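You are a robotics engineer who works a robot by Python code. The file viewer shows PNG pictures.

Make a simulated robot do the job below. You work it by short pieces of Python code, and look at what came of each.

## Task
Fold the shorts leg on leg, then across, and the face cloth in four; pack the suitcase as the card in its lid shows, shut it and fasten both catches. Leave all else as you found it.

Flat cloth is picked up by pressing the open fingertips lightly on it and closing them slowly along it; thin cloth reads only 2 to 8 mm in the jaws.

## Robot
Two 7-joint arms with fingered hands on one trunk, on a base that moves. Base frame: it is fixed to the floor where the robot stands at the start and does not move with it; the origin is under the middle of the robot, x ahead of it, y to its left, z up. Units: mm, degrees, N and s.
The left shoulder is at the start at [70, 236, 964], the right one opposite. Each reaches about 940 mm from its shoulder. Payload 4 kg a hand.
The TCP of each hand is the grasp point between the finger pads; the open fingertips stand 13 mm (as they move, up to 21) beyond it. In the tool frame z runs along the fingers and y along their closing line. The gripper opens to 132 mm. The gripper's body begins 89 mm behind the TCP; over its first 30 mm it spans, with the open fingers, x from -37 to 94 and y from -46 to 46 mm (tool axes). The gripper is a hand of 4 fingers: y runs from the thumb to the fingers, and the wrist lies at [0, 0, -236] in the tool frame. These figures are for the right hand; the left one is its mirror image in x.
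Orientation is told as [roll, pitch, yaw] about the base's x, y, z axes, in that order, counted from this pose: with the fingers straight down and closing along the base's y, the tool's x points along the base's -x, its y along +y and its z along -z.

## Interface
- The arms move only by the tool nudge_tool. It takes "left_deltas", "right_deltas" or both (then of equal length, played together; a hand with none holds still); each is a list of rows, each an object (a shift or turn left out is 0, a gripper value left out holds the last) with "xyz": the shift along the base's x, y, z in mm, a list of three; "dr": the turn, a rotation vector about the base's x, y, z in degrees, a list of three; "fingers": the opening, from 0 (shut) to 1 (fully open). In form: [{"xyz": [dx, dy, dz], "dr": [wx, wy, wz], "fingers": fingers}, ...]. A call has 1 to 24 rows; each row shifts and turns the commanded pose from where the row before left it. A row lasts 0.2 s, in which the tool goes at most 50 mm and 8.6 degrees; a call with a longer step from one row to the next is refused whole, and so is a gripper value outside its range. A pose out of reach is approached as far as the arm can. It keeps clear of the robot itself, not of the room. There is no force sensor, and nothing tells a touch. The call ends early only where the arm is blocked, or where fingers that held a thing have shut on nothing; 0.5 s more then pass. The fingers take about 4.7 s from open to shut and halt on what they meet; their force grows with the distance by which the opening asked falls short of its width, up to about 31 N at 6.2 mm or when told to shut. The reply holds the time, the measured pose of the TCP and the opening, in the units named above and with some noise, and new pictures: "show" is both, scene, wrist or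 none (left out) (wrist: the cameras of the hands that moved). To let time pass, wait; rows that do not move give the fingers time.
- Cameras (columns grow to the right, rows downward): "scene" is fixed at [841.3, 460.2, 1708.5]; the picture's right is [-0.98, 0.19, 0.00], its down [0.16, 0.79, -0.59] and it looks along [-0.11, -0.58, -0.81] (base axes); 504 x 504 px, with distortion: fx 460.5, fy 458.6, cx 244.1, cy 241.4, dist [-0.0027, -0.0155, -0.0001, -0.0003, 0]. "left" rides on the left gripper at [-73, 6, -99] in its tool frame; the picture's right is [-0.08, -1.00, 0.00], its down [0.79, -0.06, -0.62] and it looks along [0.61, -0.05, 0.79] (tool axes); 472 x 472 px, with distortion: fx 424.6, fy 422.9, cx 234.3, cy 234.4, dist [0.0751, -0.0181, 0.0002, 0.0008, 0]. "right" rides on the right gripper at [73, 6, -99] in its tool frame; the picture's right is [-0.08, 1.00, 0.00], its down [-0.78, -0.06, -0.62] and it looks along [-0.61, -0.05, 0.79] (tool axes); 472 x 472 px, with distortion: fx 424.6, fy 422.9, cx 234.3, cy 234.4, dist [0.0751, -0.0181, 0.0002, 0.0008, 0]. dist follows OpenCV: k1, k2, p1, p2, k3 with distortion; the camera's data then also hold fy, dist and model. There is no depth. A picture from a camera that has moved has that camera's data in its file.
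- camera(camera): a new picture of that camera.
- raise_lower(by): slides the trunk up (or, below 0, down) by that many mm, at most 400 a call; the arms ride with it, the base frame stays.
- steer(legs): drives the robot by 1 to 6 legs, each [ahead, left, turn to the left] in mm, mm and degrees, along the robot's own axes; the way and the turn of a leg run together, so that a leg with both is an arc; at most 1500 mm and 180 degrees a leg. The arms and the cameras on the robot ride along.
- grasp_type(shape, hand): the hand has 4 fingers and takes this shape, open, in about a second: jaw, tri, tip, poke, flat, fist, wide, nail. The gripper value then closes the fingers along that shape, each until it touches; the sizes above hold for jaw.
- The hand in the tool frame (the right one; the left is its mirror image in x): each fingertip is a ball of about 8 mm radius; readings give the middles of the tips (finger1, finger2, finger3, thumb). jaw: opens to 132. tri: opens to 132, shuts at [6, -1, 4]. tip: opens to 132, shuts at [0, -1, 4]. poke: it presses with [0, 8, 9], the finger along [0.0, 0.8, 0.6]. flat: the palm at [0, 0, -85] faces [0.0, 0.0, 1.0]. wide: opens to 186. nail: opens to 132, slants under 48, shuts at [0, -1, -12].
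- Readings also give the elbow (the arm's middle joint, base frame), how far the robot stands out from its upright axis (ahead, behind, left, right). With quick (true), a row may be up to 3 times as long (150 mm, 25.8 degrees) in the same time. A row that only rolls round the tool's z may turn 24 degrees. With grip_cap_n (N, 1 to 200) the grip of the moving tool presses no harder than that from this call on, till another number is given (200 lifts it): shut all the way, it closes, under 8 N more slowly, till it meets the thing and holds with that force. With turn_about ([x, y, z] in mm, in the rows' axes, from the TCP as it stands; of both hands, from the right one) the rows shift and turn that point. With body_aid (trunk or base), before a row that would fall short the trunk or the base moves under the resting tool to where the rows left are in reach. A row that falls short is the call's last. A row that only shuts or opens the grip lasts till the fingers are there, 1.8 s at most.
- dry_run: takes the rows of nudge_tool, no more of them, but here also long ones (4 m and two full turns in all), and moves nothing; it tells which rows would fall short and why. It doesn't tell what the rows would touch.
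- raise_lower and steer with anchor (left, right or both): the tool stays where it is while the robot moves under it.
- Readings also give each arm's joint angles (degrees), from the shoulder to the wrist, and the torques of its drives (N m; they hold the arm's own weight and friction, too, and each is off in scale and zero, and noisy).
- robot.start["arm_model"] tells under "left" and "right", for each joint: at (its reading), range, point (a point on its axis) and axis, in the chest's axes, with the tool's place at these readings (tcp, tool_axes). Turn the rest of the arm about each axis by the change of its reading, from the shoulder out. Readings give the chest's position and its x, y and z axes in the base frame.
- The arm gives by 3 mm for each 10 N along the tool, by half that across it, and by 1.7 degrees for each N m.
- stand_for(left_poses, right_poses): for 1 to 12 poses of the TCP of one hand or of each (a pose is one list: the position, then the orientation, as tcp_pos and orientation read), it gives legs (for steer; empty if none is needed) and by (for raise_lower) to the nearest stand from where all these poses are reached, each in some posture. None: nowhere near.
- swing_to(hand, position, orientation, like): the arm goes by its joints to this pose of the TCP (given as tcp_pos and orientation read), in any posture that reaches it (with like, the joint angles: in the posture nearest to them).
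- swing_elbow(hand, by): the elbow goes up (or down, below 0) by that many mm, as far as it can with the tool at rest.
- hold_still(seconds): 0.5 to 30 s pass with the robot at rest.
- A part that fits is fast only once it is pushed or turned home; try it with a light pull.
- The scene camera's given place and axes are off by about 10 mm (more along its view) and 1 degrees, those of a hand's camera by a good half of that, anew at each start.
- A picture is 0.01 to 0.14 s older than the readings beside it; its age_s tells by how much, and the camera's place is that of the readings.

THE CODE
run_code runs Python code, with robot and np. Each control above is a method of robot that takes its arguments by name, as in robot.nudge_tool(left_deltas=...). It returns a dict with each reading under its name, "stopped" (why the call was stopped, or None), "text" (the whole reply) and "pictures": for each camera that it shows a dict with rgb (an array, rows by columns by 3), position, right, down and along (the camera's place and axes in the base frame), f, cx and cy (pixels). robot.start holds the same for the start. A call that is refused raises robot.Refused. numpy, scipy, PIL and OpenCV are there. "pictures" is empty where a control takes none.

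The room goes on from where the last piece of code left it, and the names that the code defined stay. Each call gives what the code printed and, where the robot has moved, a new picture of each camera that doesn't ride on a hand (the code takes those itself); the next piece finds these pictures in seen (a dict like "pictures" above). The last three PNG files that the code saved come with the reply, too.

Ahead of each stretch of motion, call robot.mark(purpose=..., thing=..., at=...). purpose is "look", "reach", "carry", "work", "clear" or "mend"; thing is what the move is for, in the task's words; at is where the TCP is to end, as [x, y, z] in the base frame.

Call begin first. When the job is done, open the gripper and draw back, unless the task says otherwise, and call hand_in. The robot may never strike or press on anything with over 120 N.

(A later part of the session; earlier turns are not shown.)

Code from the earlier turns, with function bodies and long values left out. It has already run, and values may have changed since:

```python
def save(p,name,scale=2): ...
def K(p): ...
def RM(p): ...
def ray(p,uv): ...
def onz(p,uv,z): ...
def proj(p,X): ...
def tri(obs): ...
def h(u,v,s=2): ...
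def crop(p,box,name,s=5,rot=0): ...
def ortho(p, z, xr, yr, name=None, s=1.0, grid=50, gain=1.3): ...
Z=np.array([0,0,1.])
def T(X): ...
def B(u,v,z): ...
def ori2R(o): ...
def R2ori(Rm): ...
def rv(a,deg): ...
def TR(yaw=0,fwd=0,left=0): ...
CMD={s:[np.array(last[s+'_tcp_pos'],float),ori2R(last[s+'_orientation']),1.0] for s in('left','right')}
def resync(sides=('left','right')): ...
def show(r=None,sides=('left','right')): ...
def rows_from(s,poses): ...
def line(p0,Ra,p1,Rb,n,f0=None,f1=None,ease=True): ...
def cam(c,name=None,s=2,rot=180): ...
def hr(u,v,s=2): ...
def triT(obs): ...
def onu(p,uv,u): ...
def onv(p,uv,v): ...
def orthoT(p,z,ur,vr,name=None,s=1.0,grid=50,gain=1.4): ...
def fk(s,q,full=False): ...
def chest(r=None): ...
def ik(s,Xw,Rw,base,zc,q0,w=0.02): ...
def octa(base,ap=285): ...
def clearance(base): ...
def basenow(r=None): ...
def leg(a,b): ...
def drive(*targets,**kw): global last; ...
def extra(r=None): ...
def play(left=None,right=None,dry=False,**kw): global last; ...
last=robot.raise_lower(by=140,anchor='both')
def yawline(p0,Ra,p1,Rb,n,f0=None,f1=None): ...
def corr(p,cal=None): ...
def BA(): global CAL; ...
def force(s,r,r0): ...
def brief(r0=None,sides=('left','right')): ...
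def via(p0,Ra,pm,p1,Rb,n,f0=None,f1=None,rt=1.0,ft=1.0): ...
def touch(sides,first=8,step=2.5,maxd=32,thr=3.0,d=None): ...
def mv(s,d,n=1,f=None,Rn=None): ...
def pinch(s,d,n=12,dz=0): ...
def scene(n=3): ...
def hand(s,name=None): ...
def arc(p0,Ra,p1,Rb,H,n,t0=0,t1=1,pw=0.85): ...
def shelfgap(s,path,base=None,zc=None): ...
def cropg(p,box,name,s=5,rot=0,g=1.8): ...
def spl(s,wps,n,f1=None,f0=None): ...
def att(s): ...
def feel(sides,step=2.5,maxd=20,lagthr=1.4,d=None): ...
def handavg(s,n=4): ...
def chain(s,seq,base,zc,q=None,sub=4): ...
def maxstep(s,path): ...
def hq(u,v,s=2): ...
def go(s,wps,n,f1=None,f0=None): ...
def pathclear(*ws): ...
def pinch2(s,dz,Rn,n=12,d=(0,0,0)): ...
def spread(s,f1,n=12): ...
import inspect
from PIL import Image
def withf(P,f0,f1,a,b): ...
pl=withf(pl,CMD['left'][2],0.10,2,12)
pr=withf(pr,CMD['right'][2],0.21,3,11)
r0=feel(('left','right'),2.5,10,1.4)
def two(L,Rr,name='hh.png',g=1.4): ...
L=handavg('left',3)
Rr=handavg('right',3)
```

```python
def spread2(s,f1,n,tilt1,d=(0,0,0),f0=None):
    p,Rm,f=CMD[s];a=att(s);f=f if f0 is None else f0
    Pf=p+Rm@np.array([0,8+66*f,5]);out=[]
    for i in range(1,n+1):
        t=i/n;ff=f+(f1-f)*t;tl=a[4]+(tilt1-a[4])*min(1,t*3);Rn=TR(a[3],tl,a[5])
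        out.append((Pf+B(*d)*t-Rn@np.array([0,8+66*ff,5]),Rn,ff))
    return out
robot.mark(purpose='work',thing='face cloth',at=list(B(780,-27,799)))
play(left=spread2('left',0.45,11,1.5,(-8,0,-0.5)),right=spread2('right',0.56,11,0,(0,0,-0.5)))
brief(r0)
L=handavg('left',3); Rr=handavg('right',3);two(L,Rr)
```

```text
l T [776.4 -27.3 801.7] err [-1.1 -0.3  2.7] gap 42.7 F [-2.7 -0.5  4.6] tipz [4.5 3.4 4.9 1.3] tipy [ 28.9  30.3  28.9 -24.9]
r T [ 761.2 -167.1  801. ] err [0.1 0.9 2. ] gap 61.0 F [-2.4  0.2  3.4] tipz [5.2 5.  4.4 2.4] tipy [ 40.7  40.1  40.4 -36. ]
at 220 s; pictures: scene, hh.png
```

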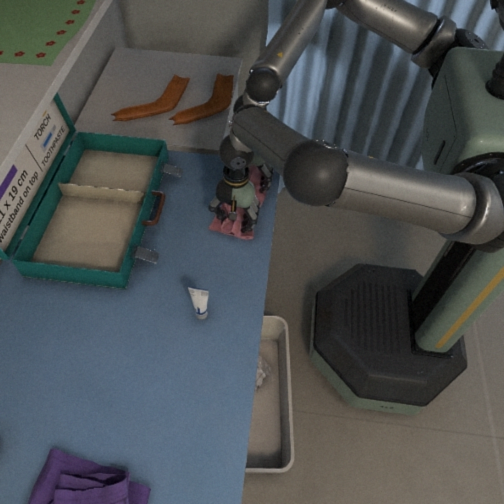

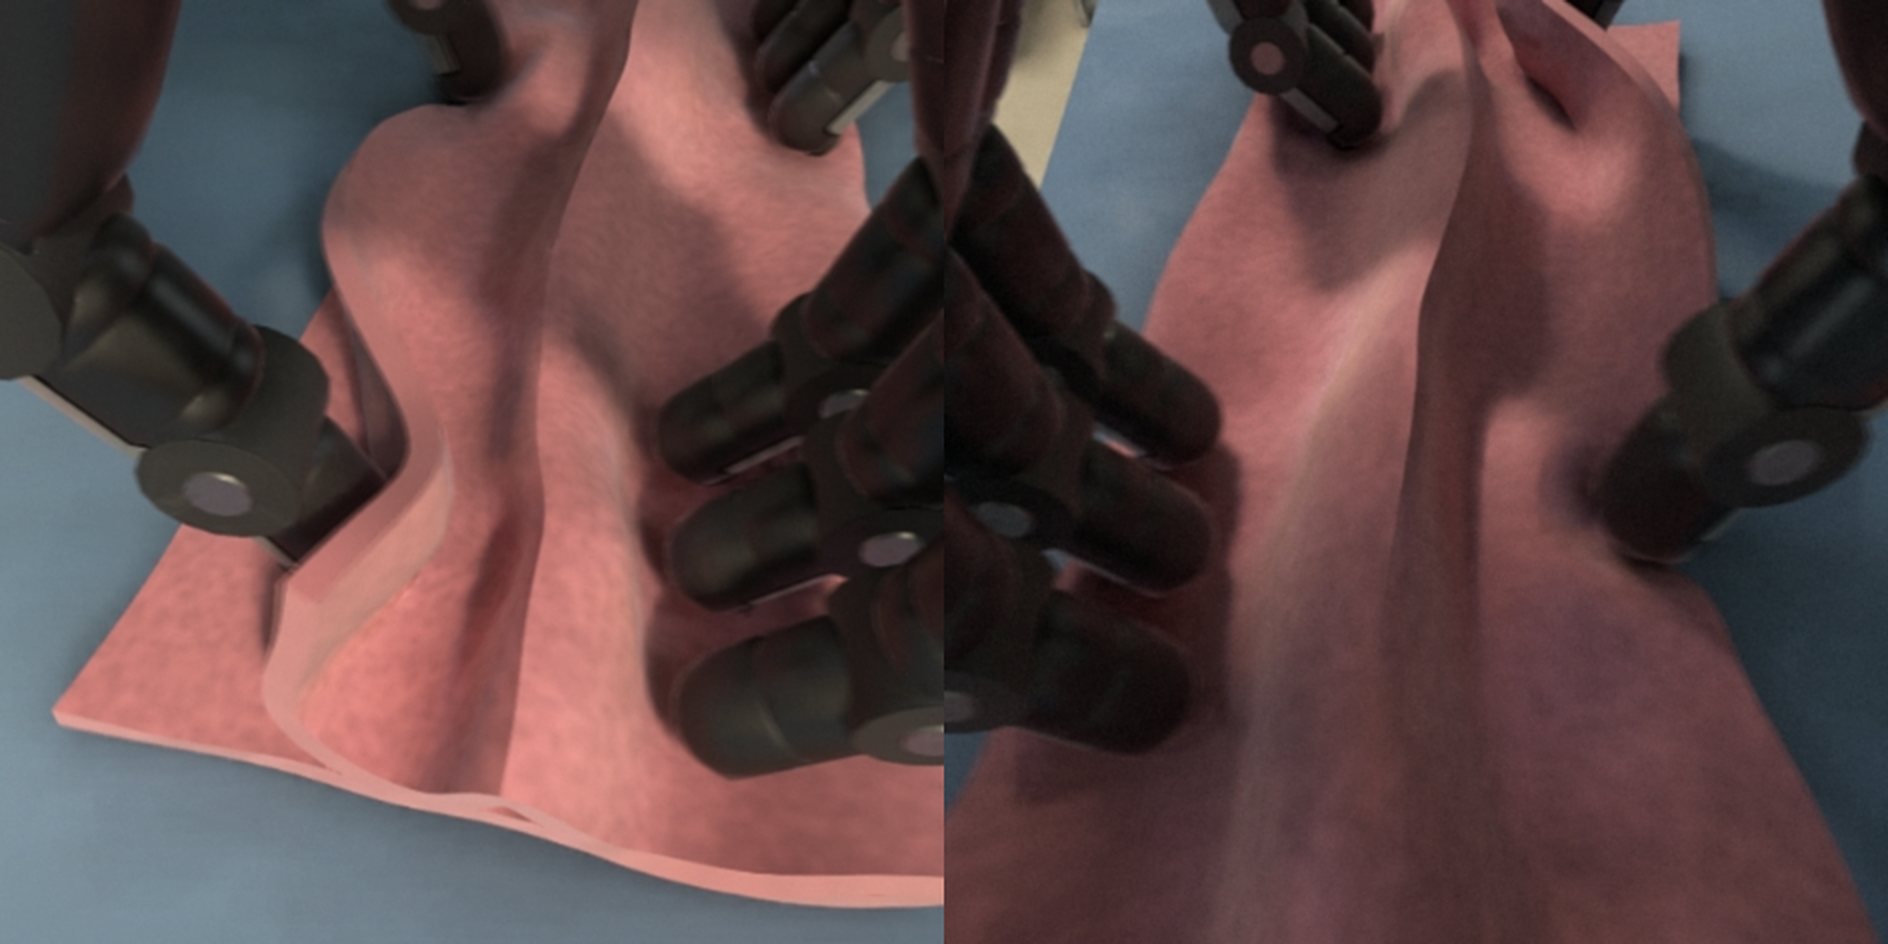

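```python
play(left=spread2('left',0.68,7,12,(0,0,0)))
brief(r0)
L=handavg('left',3); Rr=handavg('right',3);two(L,Rr)
```

```text
l T [791.2 -27.2 812.3] err [ 0.6 -0.2  3.4] gap 85.3 F [1.  0.5 6.1] tipz [5.5 5.2 5.2 4.1] tipy [ 54.8  55.1  54.4 -50.5]
r T [ 761.6 -167.1  801.1] err [0.5 0.9 2.1] gap 41.4 F [-2.6 -0.6  4.5] tipz [4.8 4.8 4.6 3.1] tipy [ 29.3  27.9  29.  -28.8]
at 223 s; pictures: scene, hh.png
```

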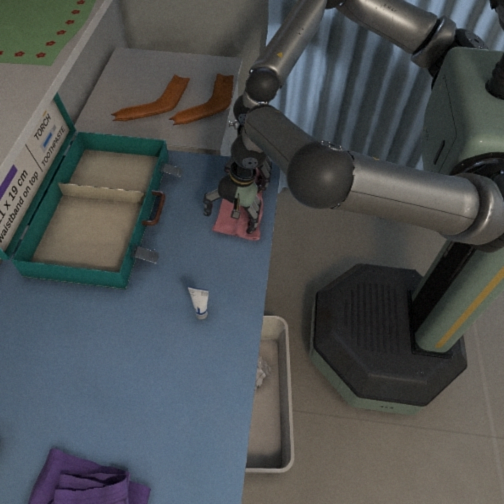

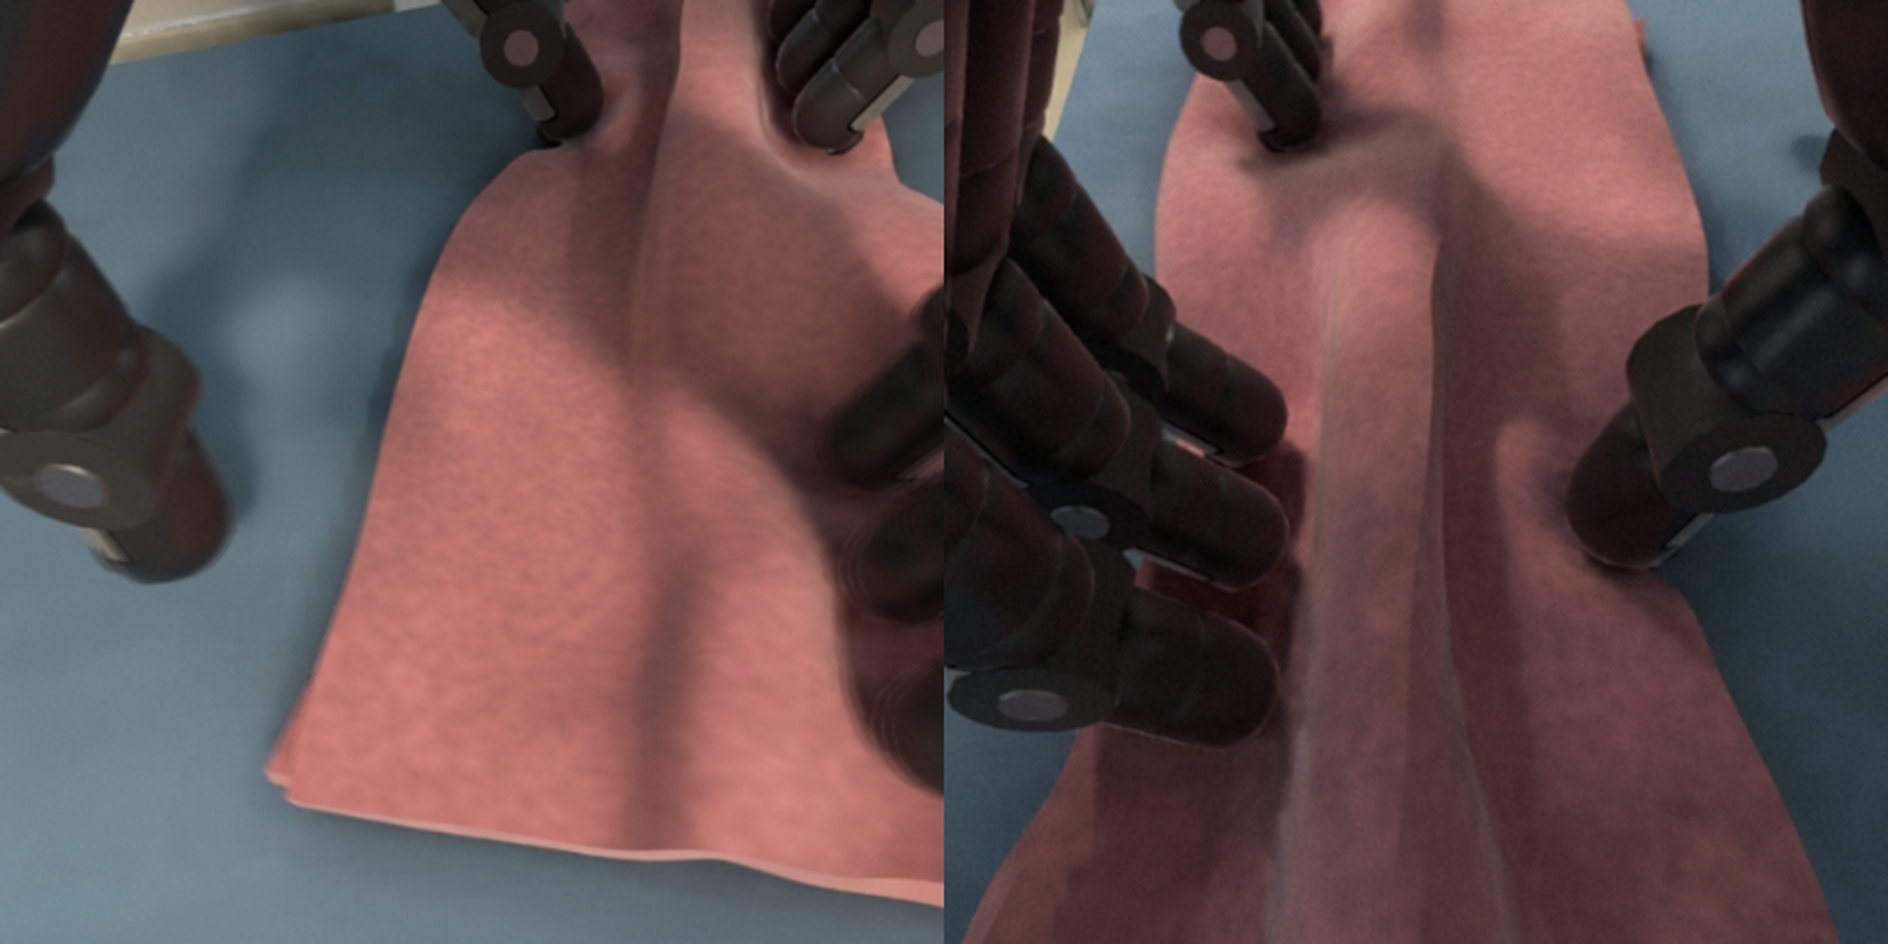

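```python
robot.mark(purpose='clear',thing='face cloth',at=list(B(761,-168,830)))
p,Rm,f=CMD['right']
pr=line(p,Rm,p+Z*1.5,Rm,3,0.45,0.6,ease=False)+[(p+Z*1.5,Rm,0.6)]
p,Rm,f=CMD['left']
pl=[(p,Rm,None)]*4
play(left=pl,right=pr)
robot.mark(purpose='reach',thing='face cloth',at=list(B(765,-108,850)))
pl=go('left',[(789,-24,835,90,10,0),(760,40,900,90,5,0),(720,110,960,90,0,0)],12)
pr=go('right',[(761,-168,822,88,0,0),(763,-145,850,50,0,0),(765,-108,852,0,0,0)],14)
play(left=pl,right=pr)
brief()
S=scene(6);L=handavg('left',3); Rr=handavg('right',3)
orthoT(S,788,(640,900),(-300,80),'o1.png',3,20,1.4)
orthoT(L,788,(640,900),(-300,80),'o2.png',3,20,1.4)
orthoT(Rr,788,(640,900),(-300,80),'o3.png',3,20,1.4)
```

```text
NOTE: stopped in row 3 (right hand): the held thing left the tool; the commanded pose is now the measured one
STOPPED stopped in row 3 (right hand): the held thing left the tool; the commanded pose is now the measured one in rows from 0
l T [786.8 -18.5 847.6] err [0. 0. 0.] gap 90.2 F  tipz [4.7 6.3 5.5 4.7] tipy [ 53.2  52.5  52.7 -53.7]
r T [ 762.4 -166.   829.8] err [0. 0. 0.] gap 69.0 F  tipz [5.8 4.8 5.1 3.8] tipy [ 43.4  43.3  42.5 -44. ]
at 226 s; pictures: scene, o1.png, o2.png, o3.png
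```

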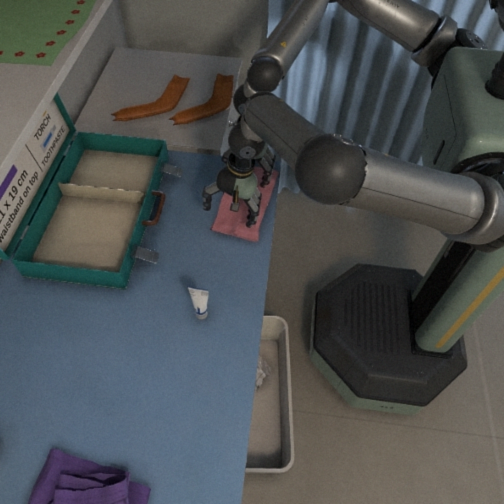

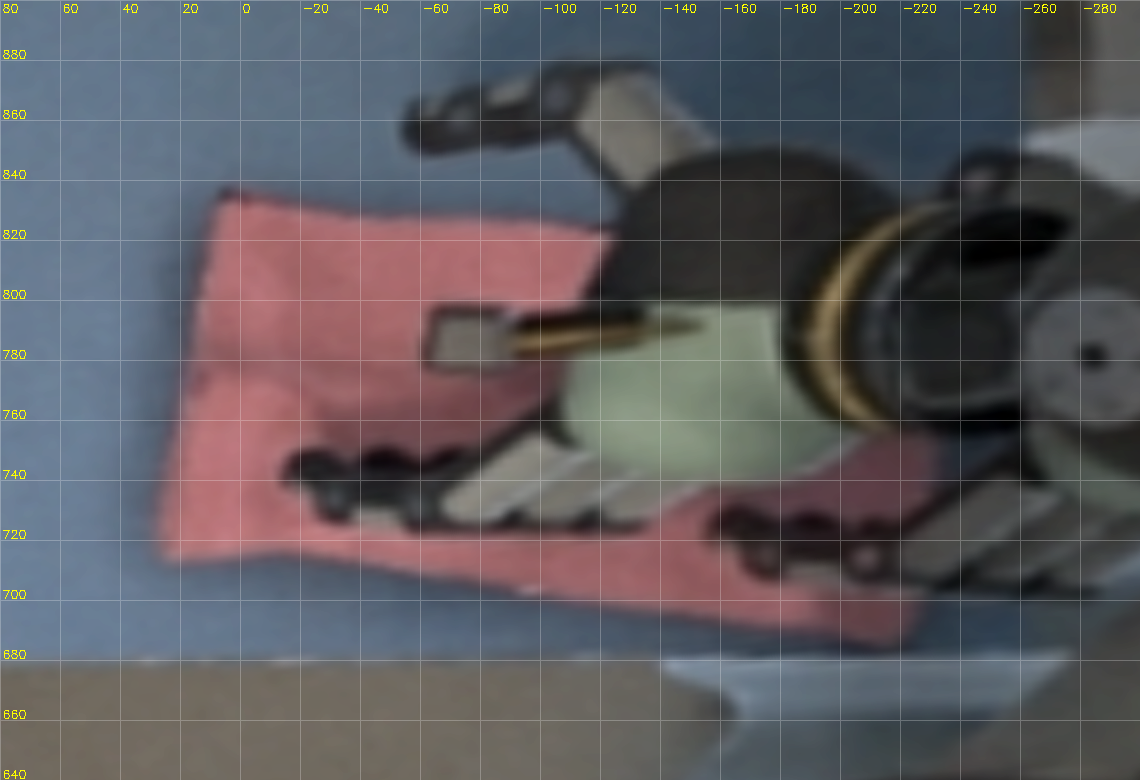

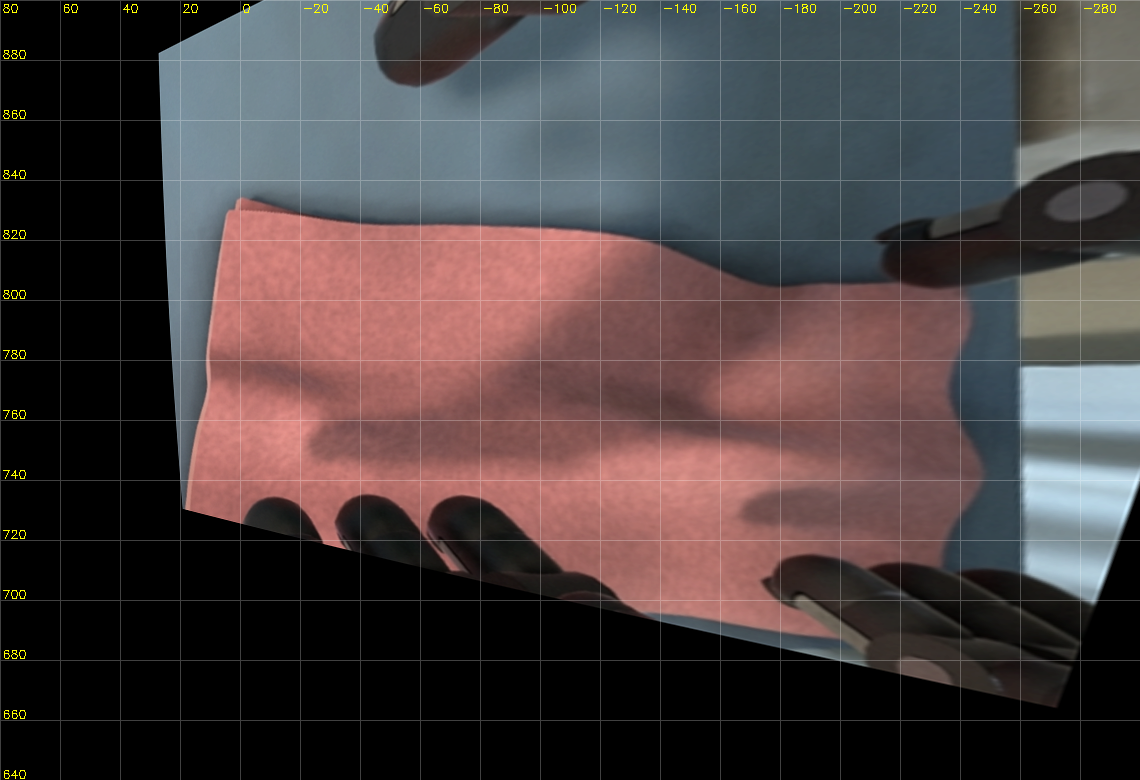

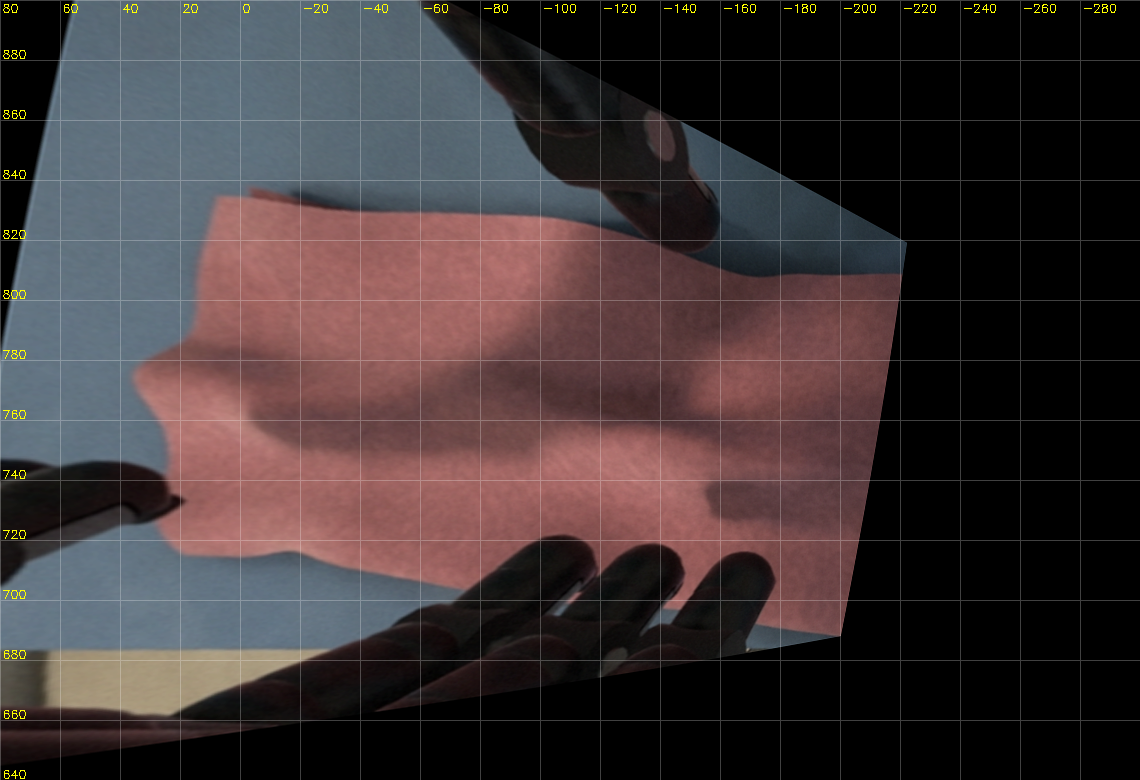

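```python
robot.mark(purpose='reach',thing='face cloth',at=list(B(760,-108,801)))
pl=go('left',[(760,40,900,90,5,0),(720,110,950,90,0,0)],12)
pr=go('right',[(762,-145,838,45,0,0),(760,-108,810,-6.5,0,0)],14,f1=0.62,f0=0.53)
play(left=pl,right=pr)
r0=feel(('right',),3,12,1.4)
brief(r0)
S=scene(6);L=handavg('left',3); Rr=handavg('right',3)
orthoT(S,788,(640,900),(-300,80),'o1.png',3,20,1.4)
two(L,Rr)
```

```text
r cmd [ 760. -108.  807.] lag -0.6 F [-0.3 -0.1  0.9]
r cmd [ 760. -108.  804.] lag 0.4 F [-0.6  0.1  1.4]
r cmd [ 760. -108.  801.] lag 0.7 F [-0.5 -0.2  3.5]
r cmd [ 760. -108.  798.] lag 2.5 F [-1.2 -0.3  7.3]
l T [719.6 109.8 949.8] err [-0.4 -0.2 -0.2] gap 90.2 F [-1.4  1.1  2.5] tipz [4.7 6.3 5.5 4.7] tipy [ 53.2  52.5  52.7 -53.7]
r T [ 759.9 -108.3  800.8] err [-0.1 -0.3  2.8] gap 81.1 F [-1.2 -0.3  7.3] tipz [5.2 5.1 5.2 4.6] tipy [ 49.1  48.7  48.7 -49.5]
at 233 s; pictures: scene, o1.png, hh.png
```

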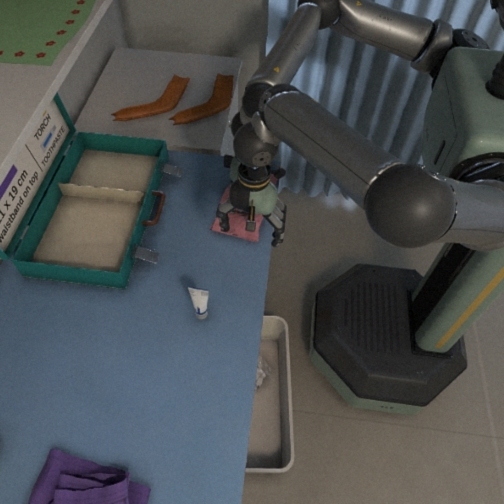

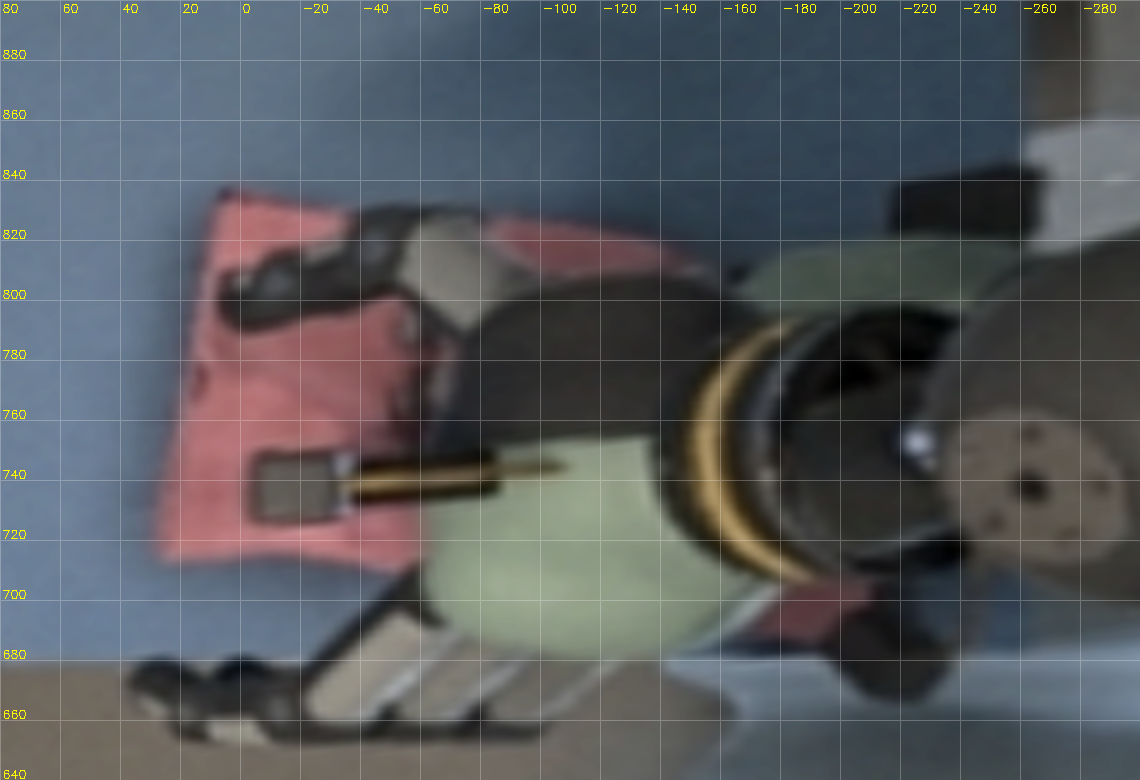

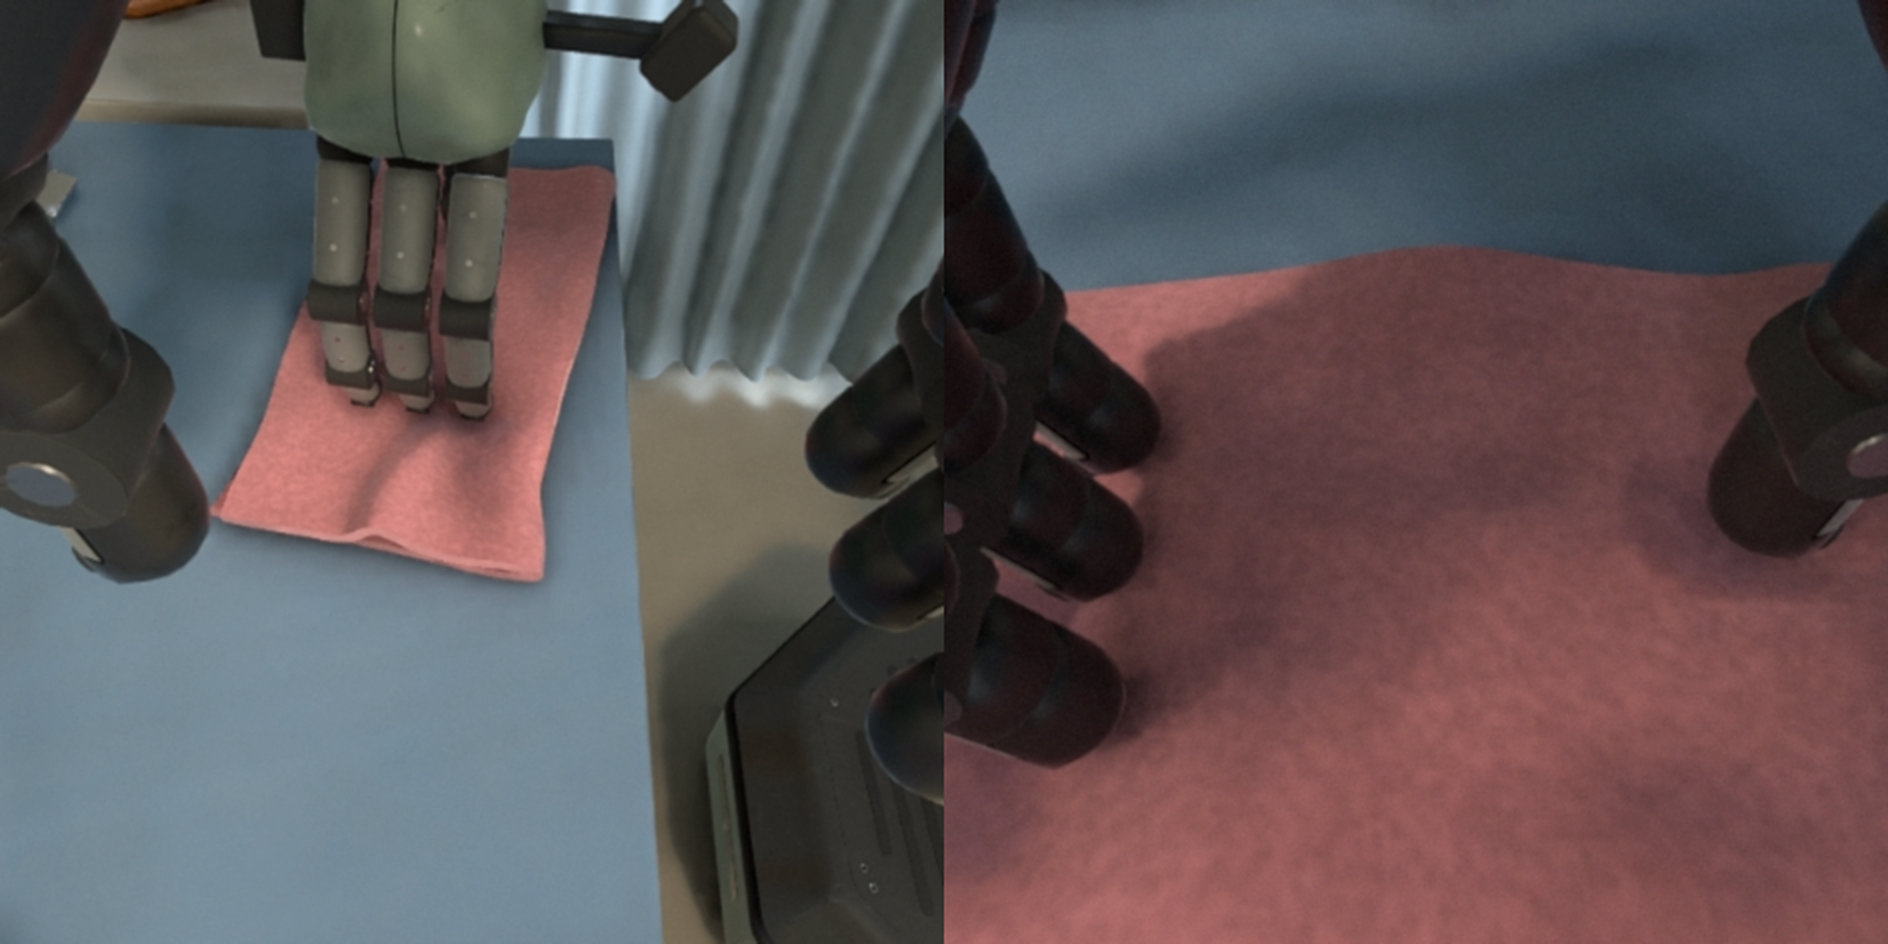

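```python
robot.mark(purpose='work',thing='face cloth',at=list(B(760,-108,801)))
play(right=pinch2('right',1.0,TR(-6.5,0,0),n=16))
brief(r0,('right',))
L=handavg('left',3); Rr=handavg('right',3)
two(L,Rr)
```

```text
r T [ 760.  -107.6  801. ] err [0.  0.4 2. ] gap 13.4 F [0.3 1.1 4.2] tipz [3.9 5.4 4.  0.6] tipy [ 10.5  14.6  12.1 -12.4]
at 239 s; pictures: scene, hh.png
```

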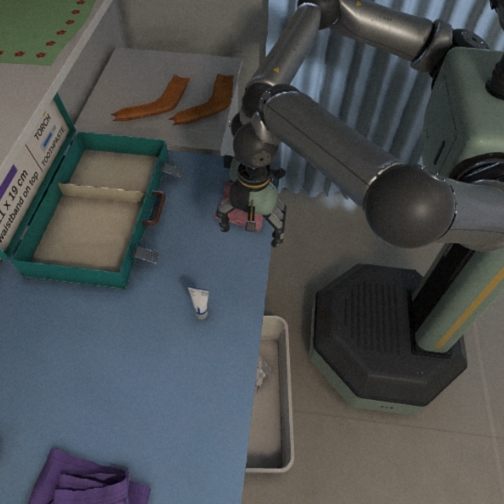

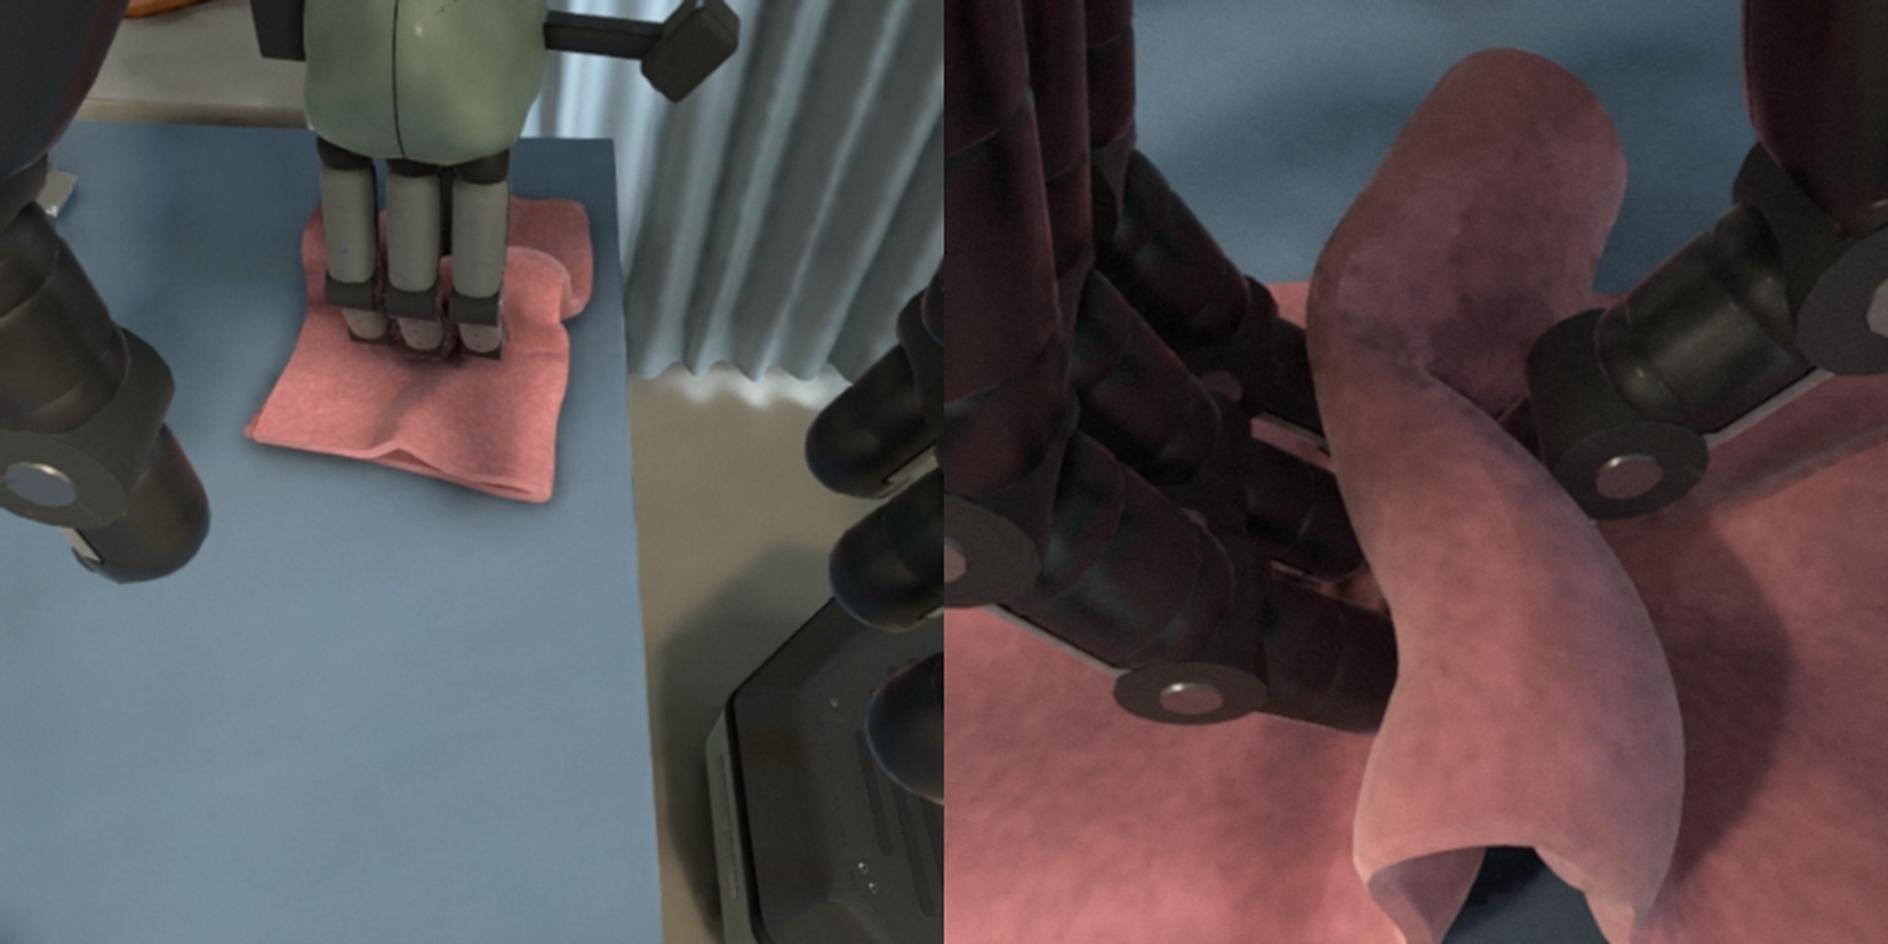

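```python
robot.mark(purpose='work',thing='face cloth',at=list(B(765,-108,925)))
play(right=go('right',[(760,-108,860,-6.5,0,0),(765,-108,925,0,0,0)],9))
brief(r0,('right',))
L=handavg('left',3); Rr=handavg('right',3);S=scene(4)
two(L,Rr)
cropg(S,(170,110,330,270),'o1.png',6,0,1.4)
```

```text
r T [ 765.6 -108.1  925. ] err [ 0.6 -0.1  0. ] gap 11.3 F [-4.9 -0.4  3.2] tipz [3.6 5.4 4.1 2. ] tipy [  9.5  14.6   9.6 -12.1]
at 241 s; pictures: scene, hh.png, o1.png
```

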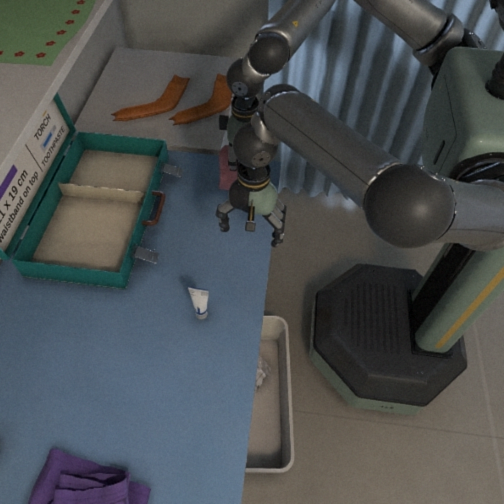

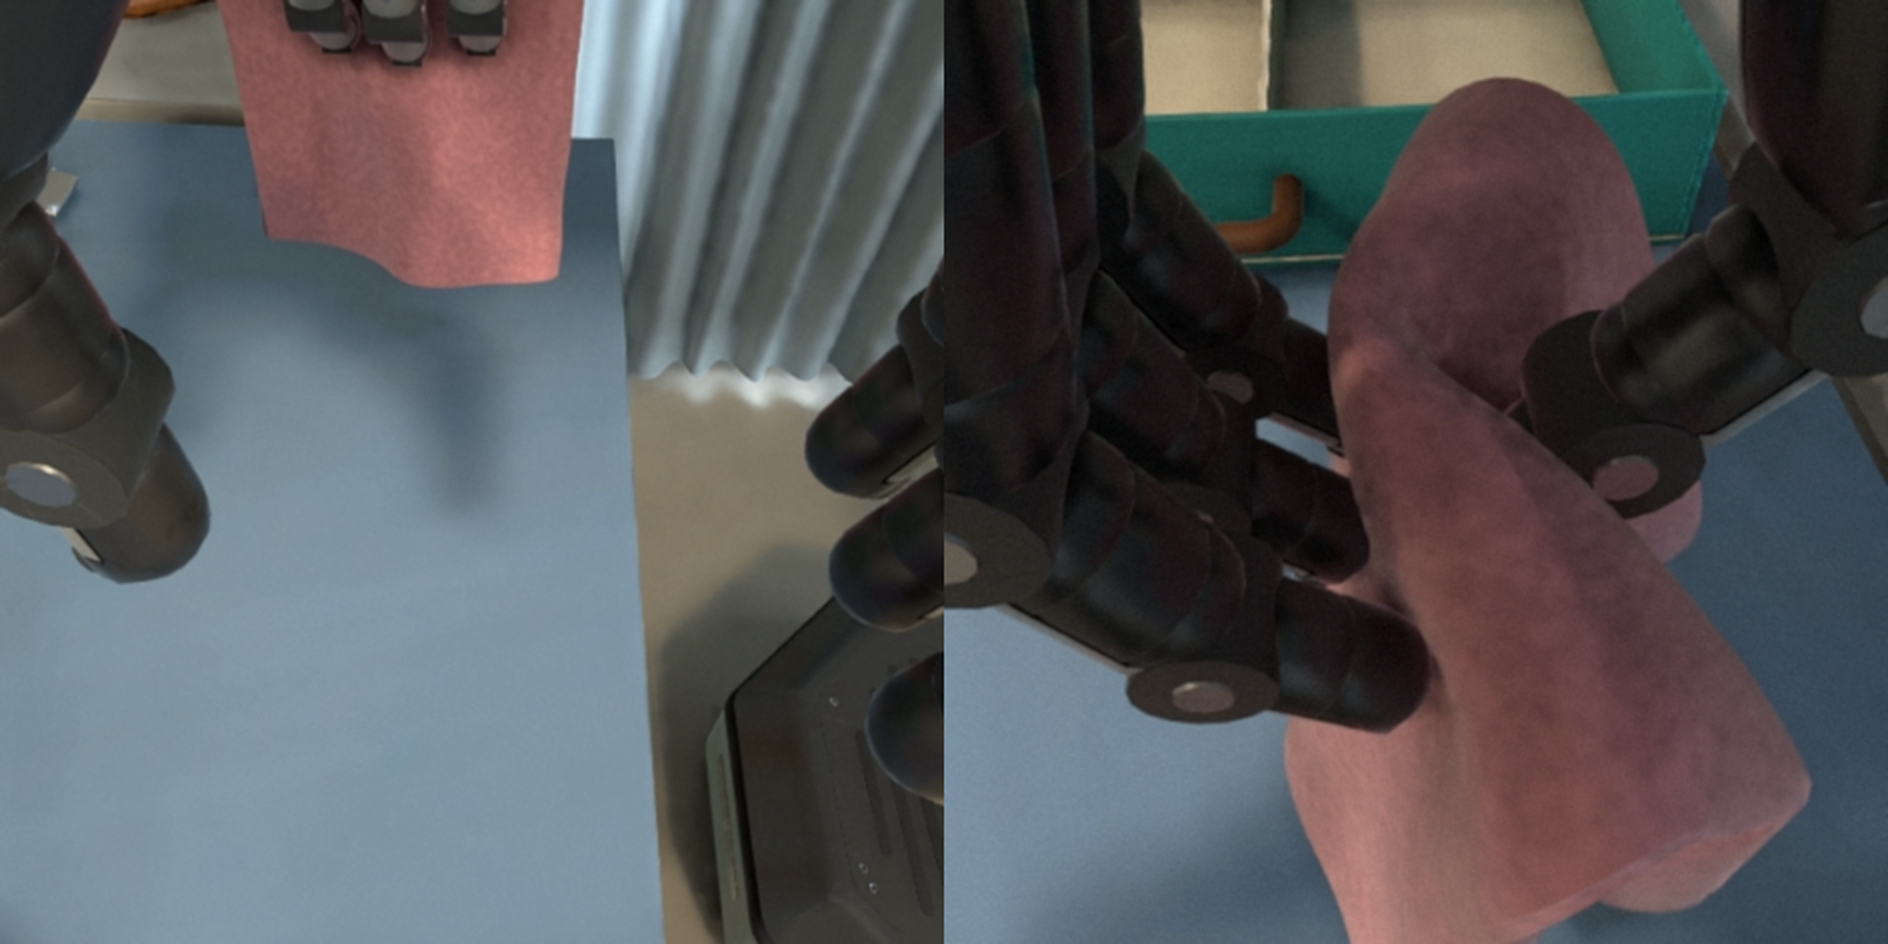

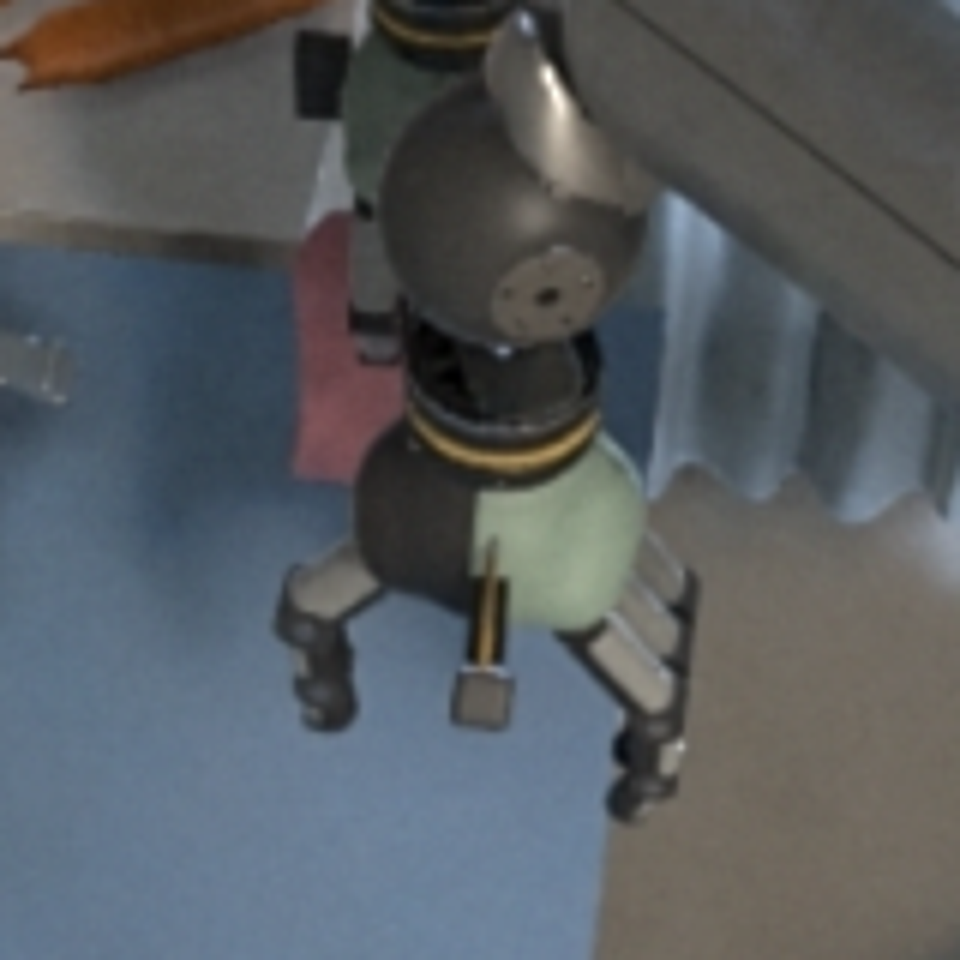

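```python
for uv in ((268,238),(410,285),(558,277)): print('bottom',T(onv(L,hr(*uv),-100)))
for nm,uv,z in (('front rim right',(1722-944,92),850),('front rim @div',(1268-944,112),850),('front bottom right',(1688-944,238),784),('front bottom',(1300-944,262),784),('divider',(1267-944,5),835),('divider',(1265-944,105),835)):
    print(nm,T(onz(Rr,hr(*uv),z)))
orthoT(S,850,(900,1340),(-320,260),'o1.png',2,20,1.5)
orthoT(S,790,(900,1340),(-320,260),'o2.png',2,20,1.5)
print(basenow(),last['chest position'],last['right_joint angles'],last['left_joint angles'])
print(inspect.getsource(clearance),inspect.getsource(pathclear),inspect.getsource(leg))
```

```text
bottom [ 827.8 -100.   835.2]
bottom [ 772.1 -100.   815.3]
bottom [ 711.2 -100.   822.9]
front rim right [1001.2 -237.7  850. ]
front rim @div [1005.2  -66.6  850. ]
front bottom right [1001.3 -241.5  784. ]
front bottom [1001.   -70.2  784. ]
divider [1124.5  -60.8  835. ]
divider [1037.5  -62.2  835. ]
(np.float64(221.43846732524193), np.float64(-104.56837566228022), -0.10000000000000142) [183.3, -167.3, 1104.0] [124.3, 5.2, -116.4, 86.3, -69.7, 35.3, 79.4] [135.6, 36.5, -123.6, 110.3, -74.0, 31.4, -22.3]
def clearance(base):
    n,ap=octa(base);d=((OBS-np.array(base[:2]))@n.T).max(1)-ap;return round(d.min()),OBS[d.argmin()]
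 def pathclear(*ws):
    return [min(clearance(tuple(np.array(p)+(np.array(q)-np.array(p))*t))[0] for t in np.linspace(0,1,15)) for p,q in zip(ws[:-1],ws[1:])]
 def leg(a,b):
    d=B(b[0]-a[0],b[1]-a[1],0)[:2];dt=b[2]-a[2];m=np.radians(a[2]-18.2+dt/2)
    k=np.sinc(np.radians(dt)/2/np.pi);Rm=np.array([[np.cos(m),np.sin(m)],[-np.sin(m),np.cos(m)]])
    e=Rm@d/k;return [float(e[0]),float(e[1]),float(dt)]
at 241 s; pictures: o1.png, o2.png
```

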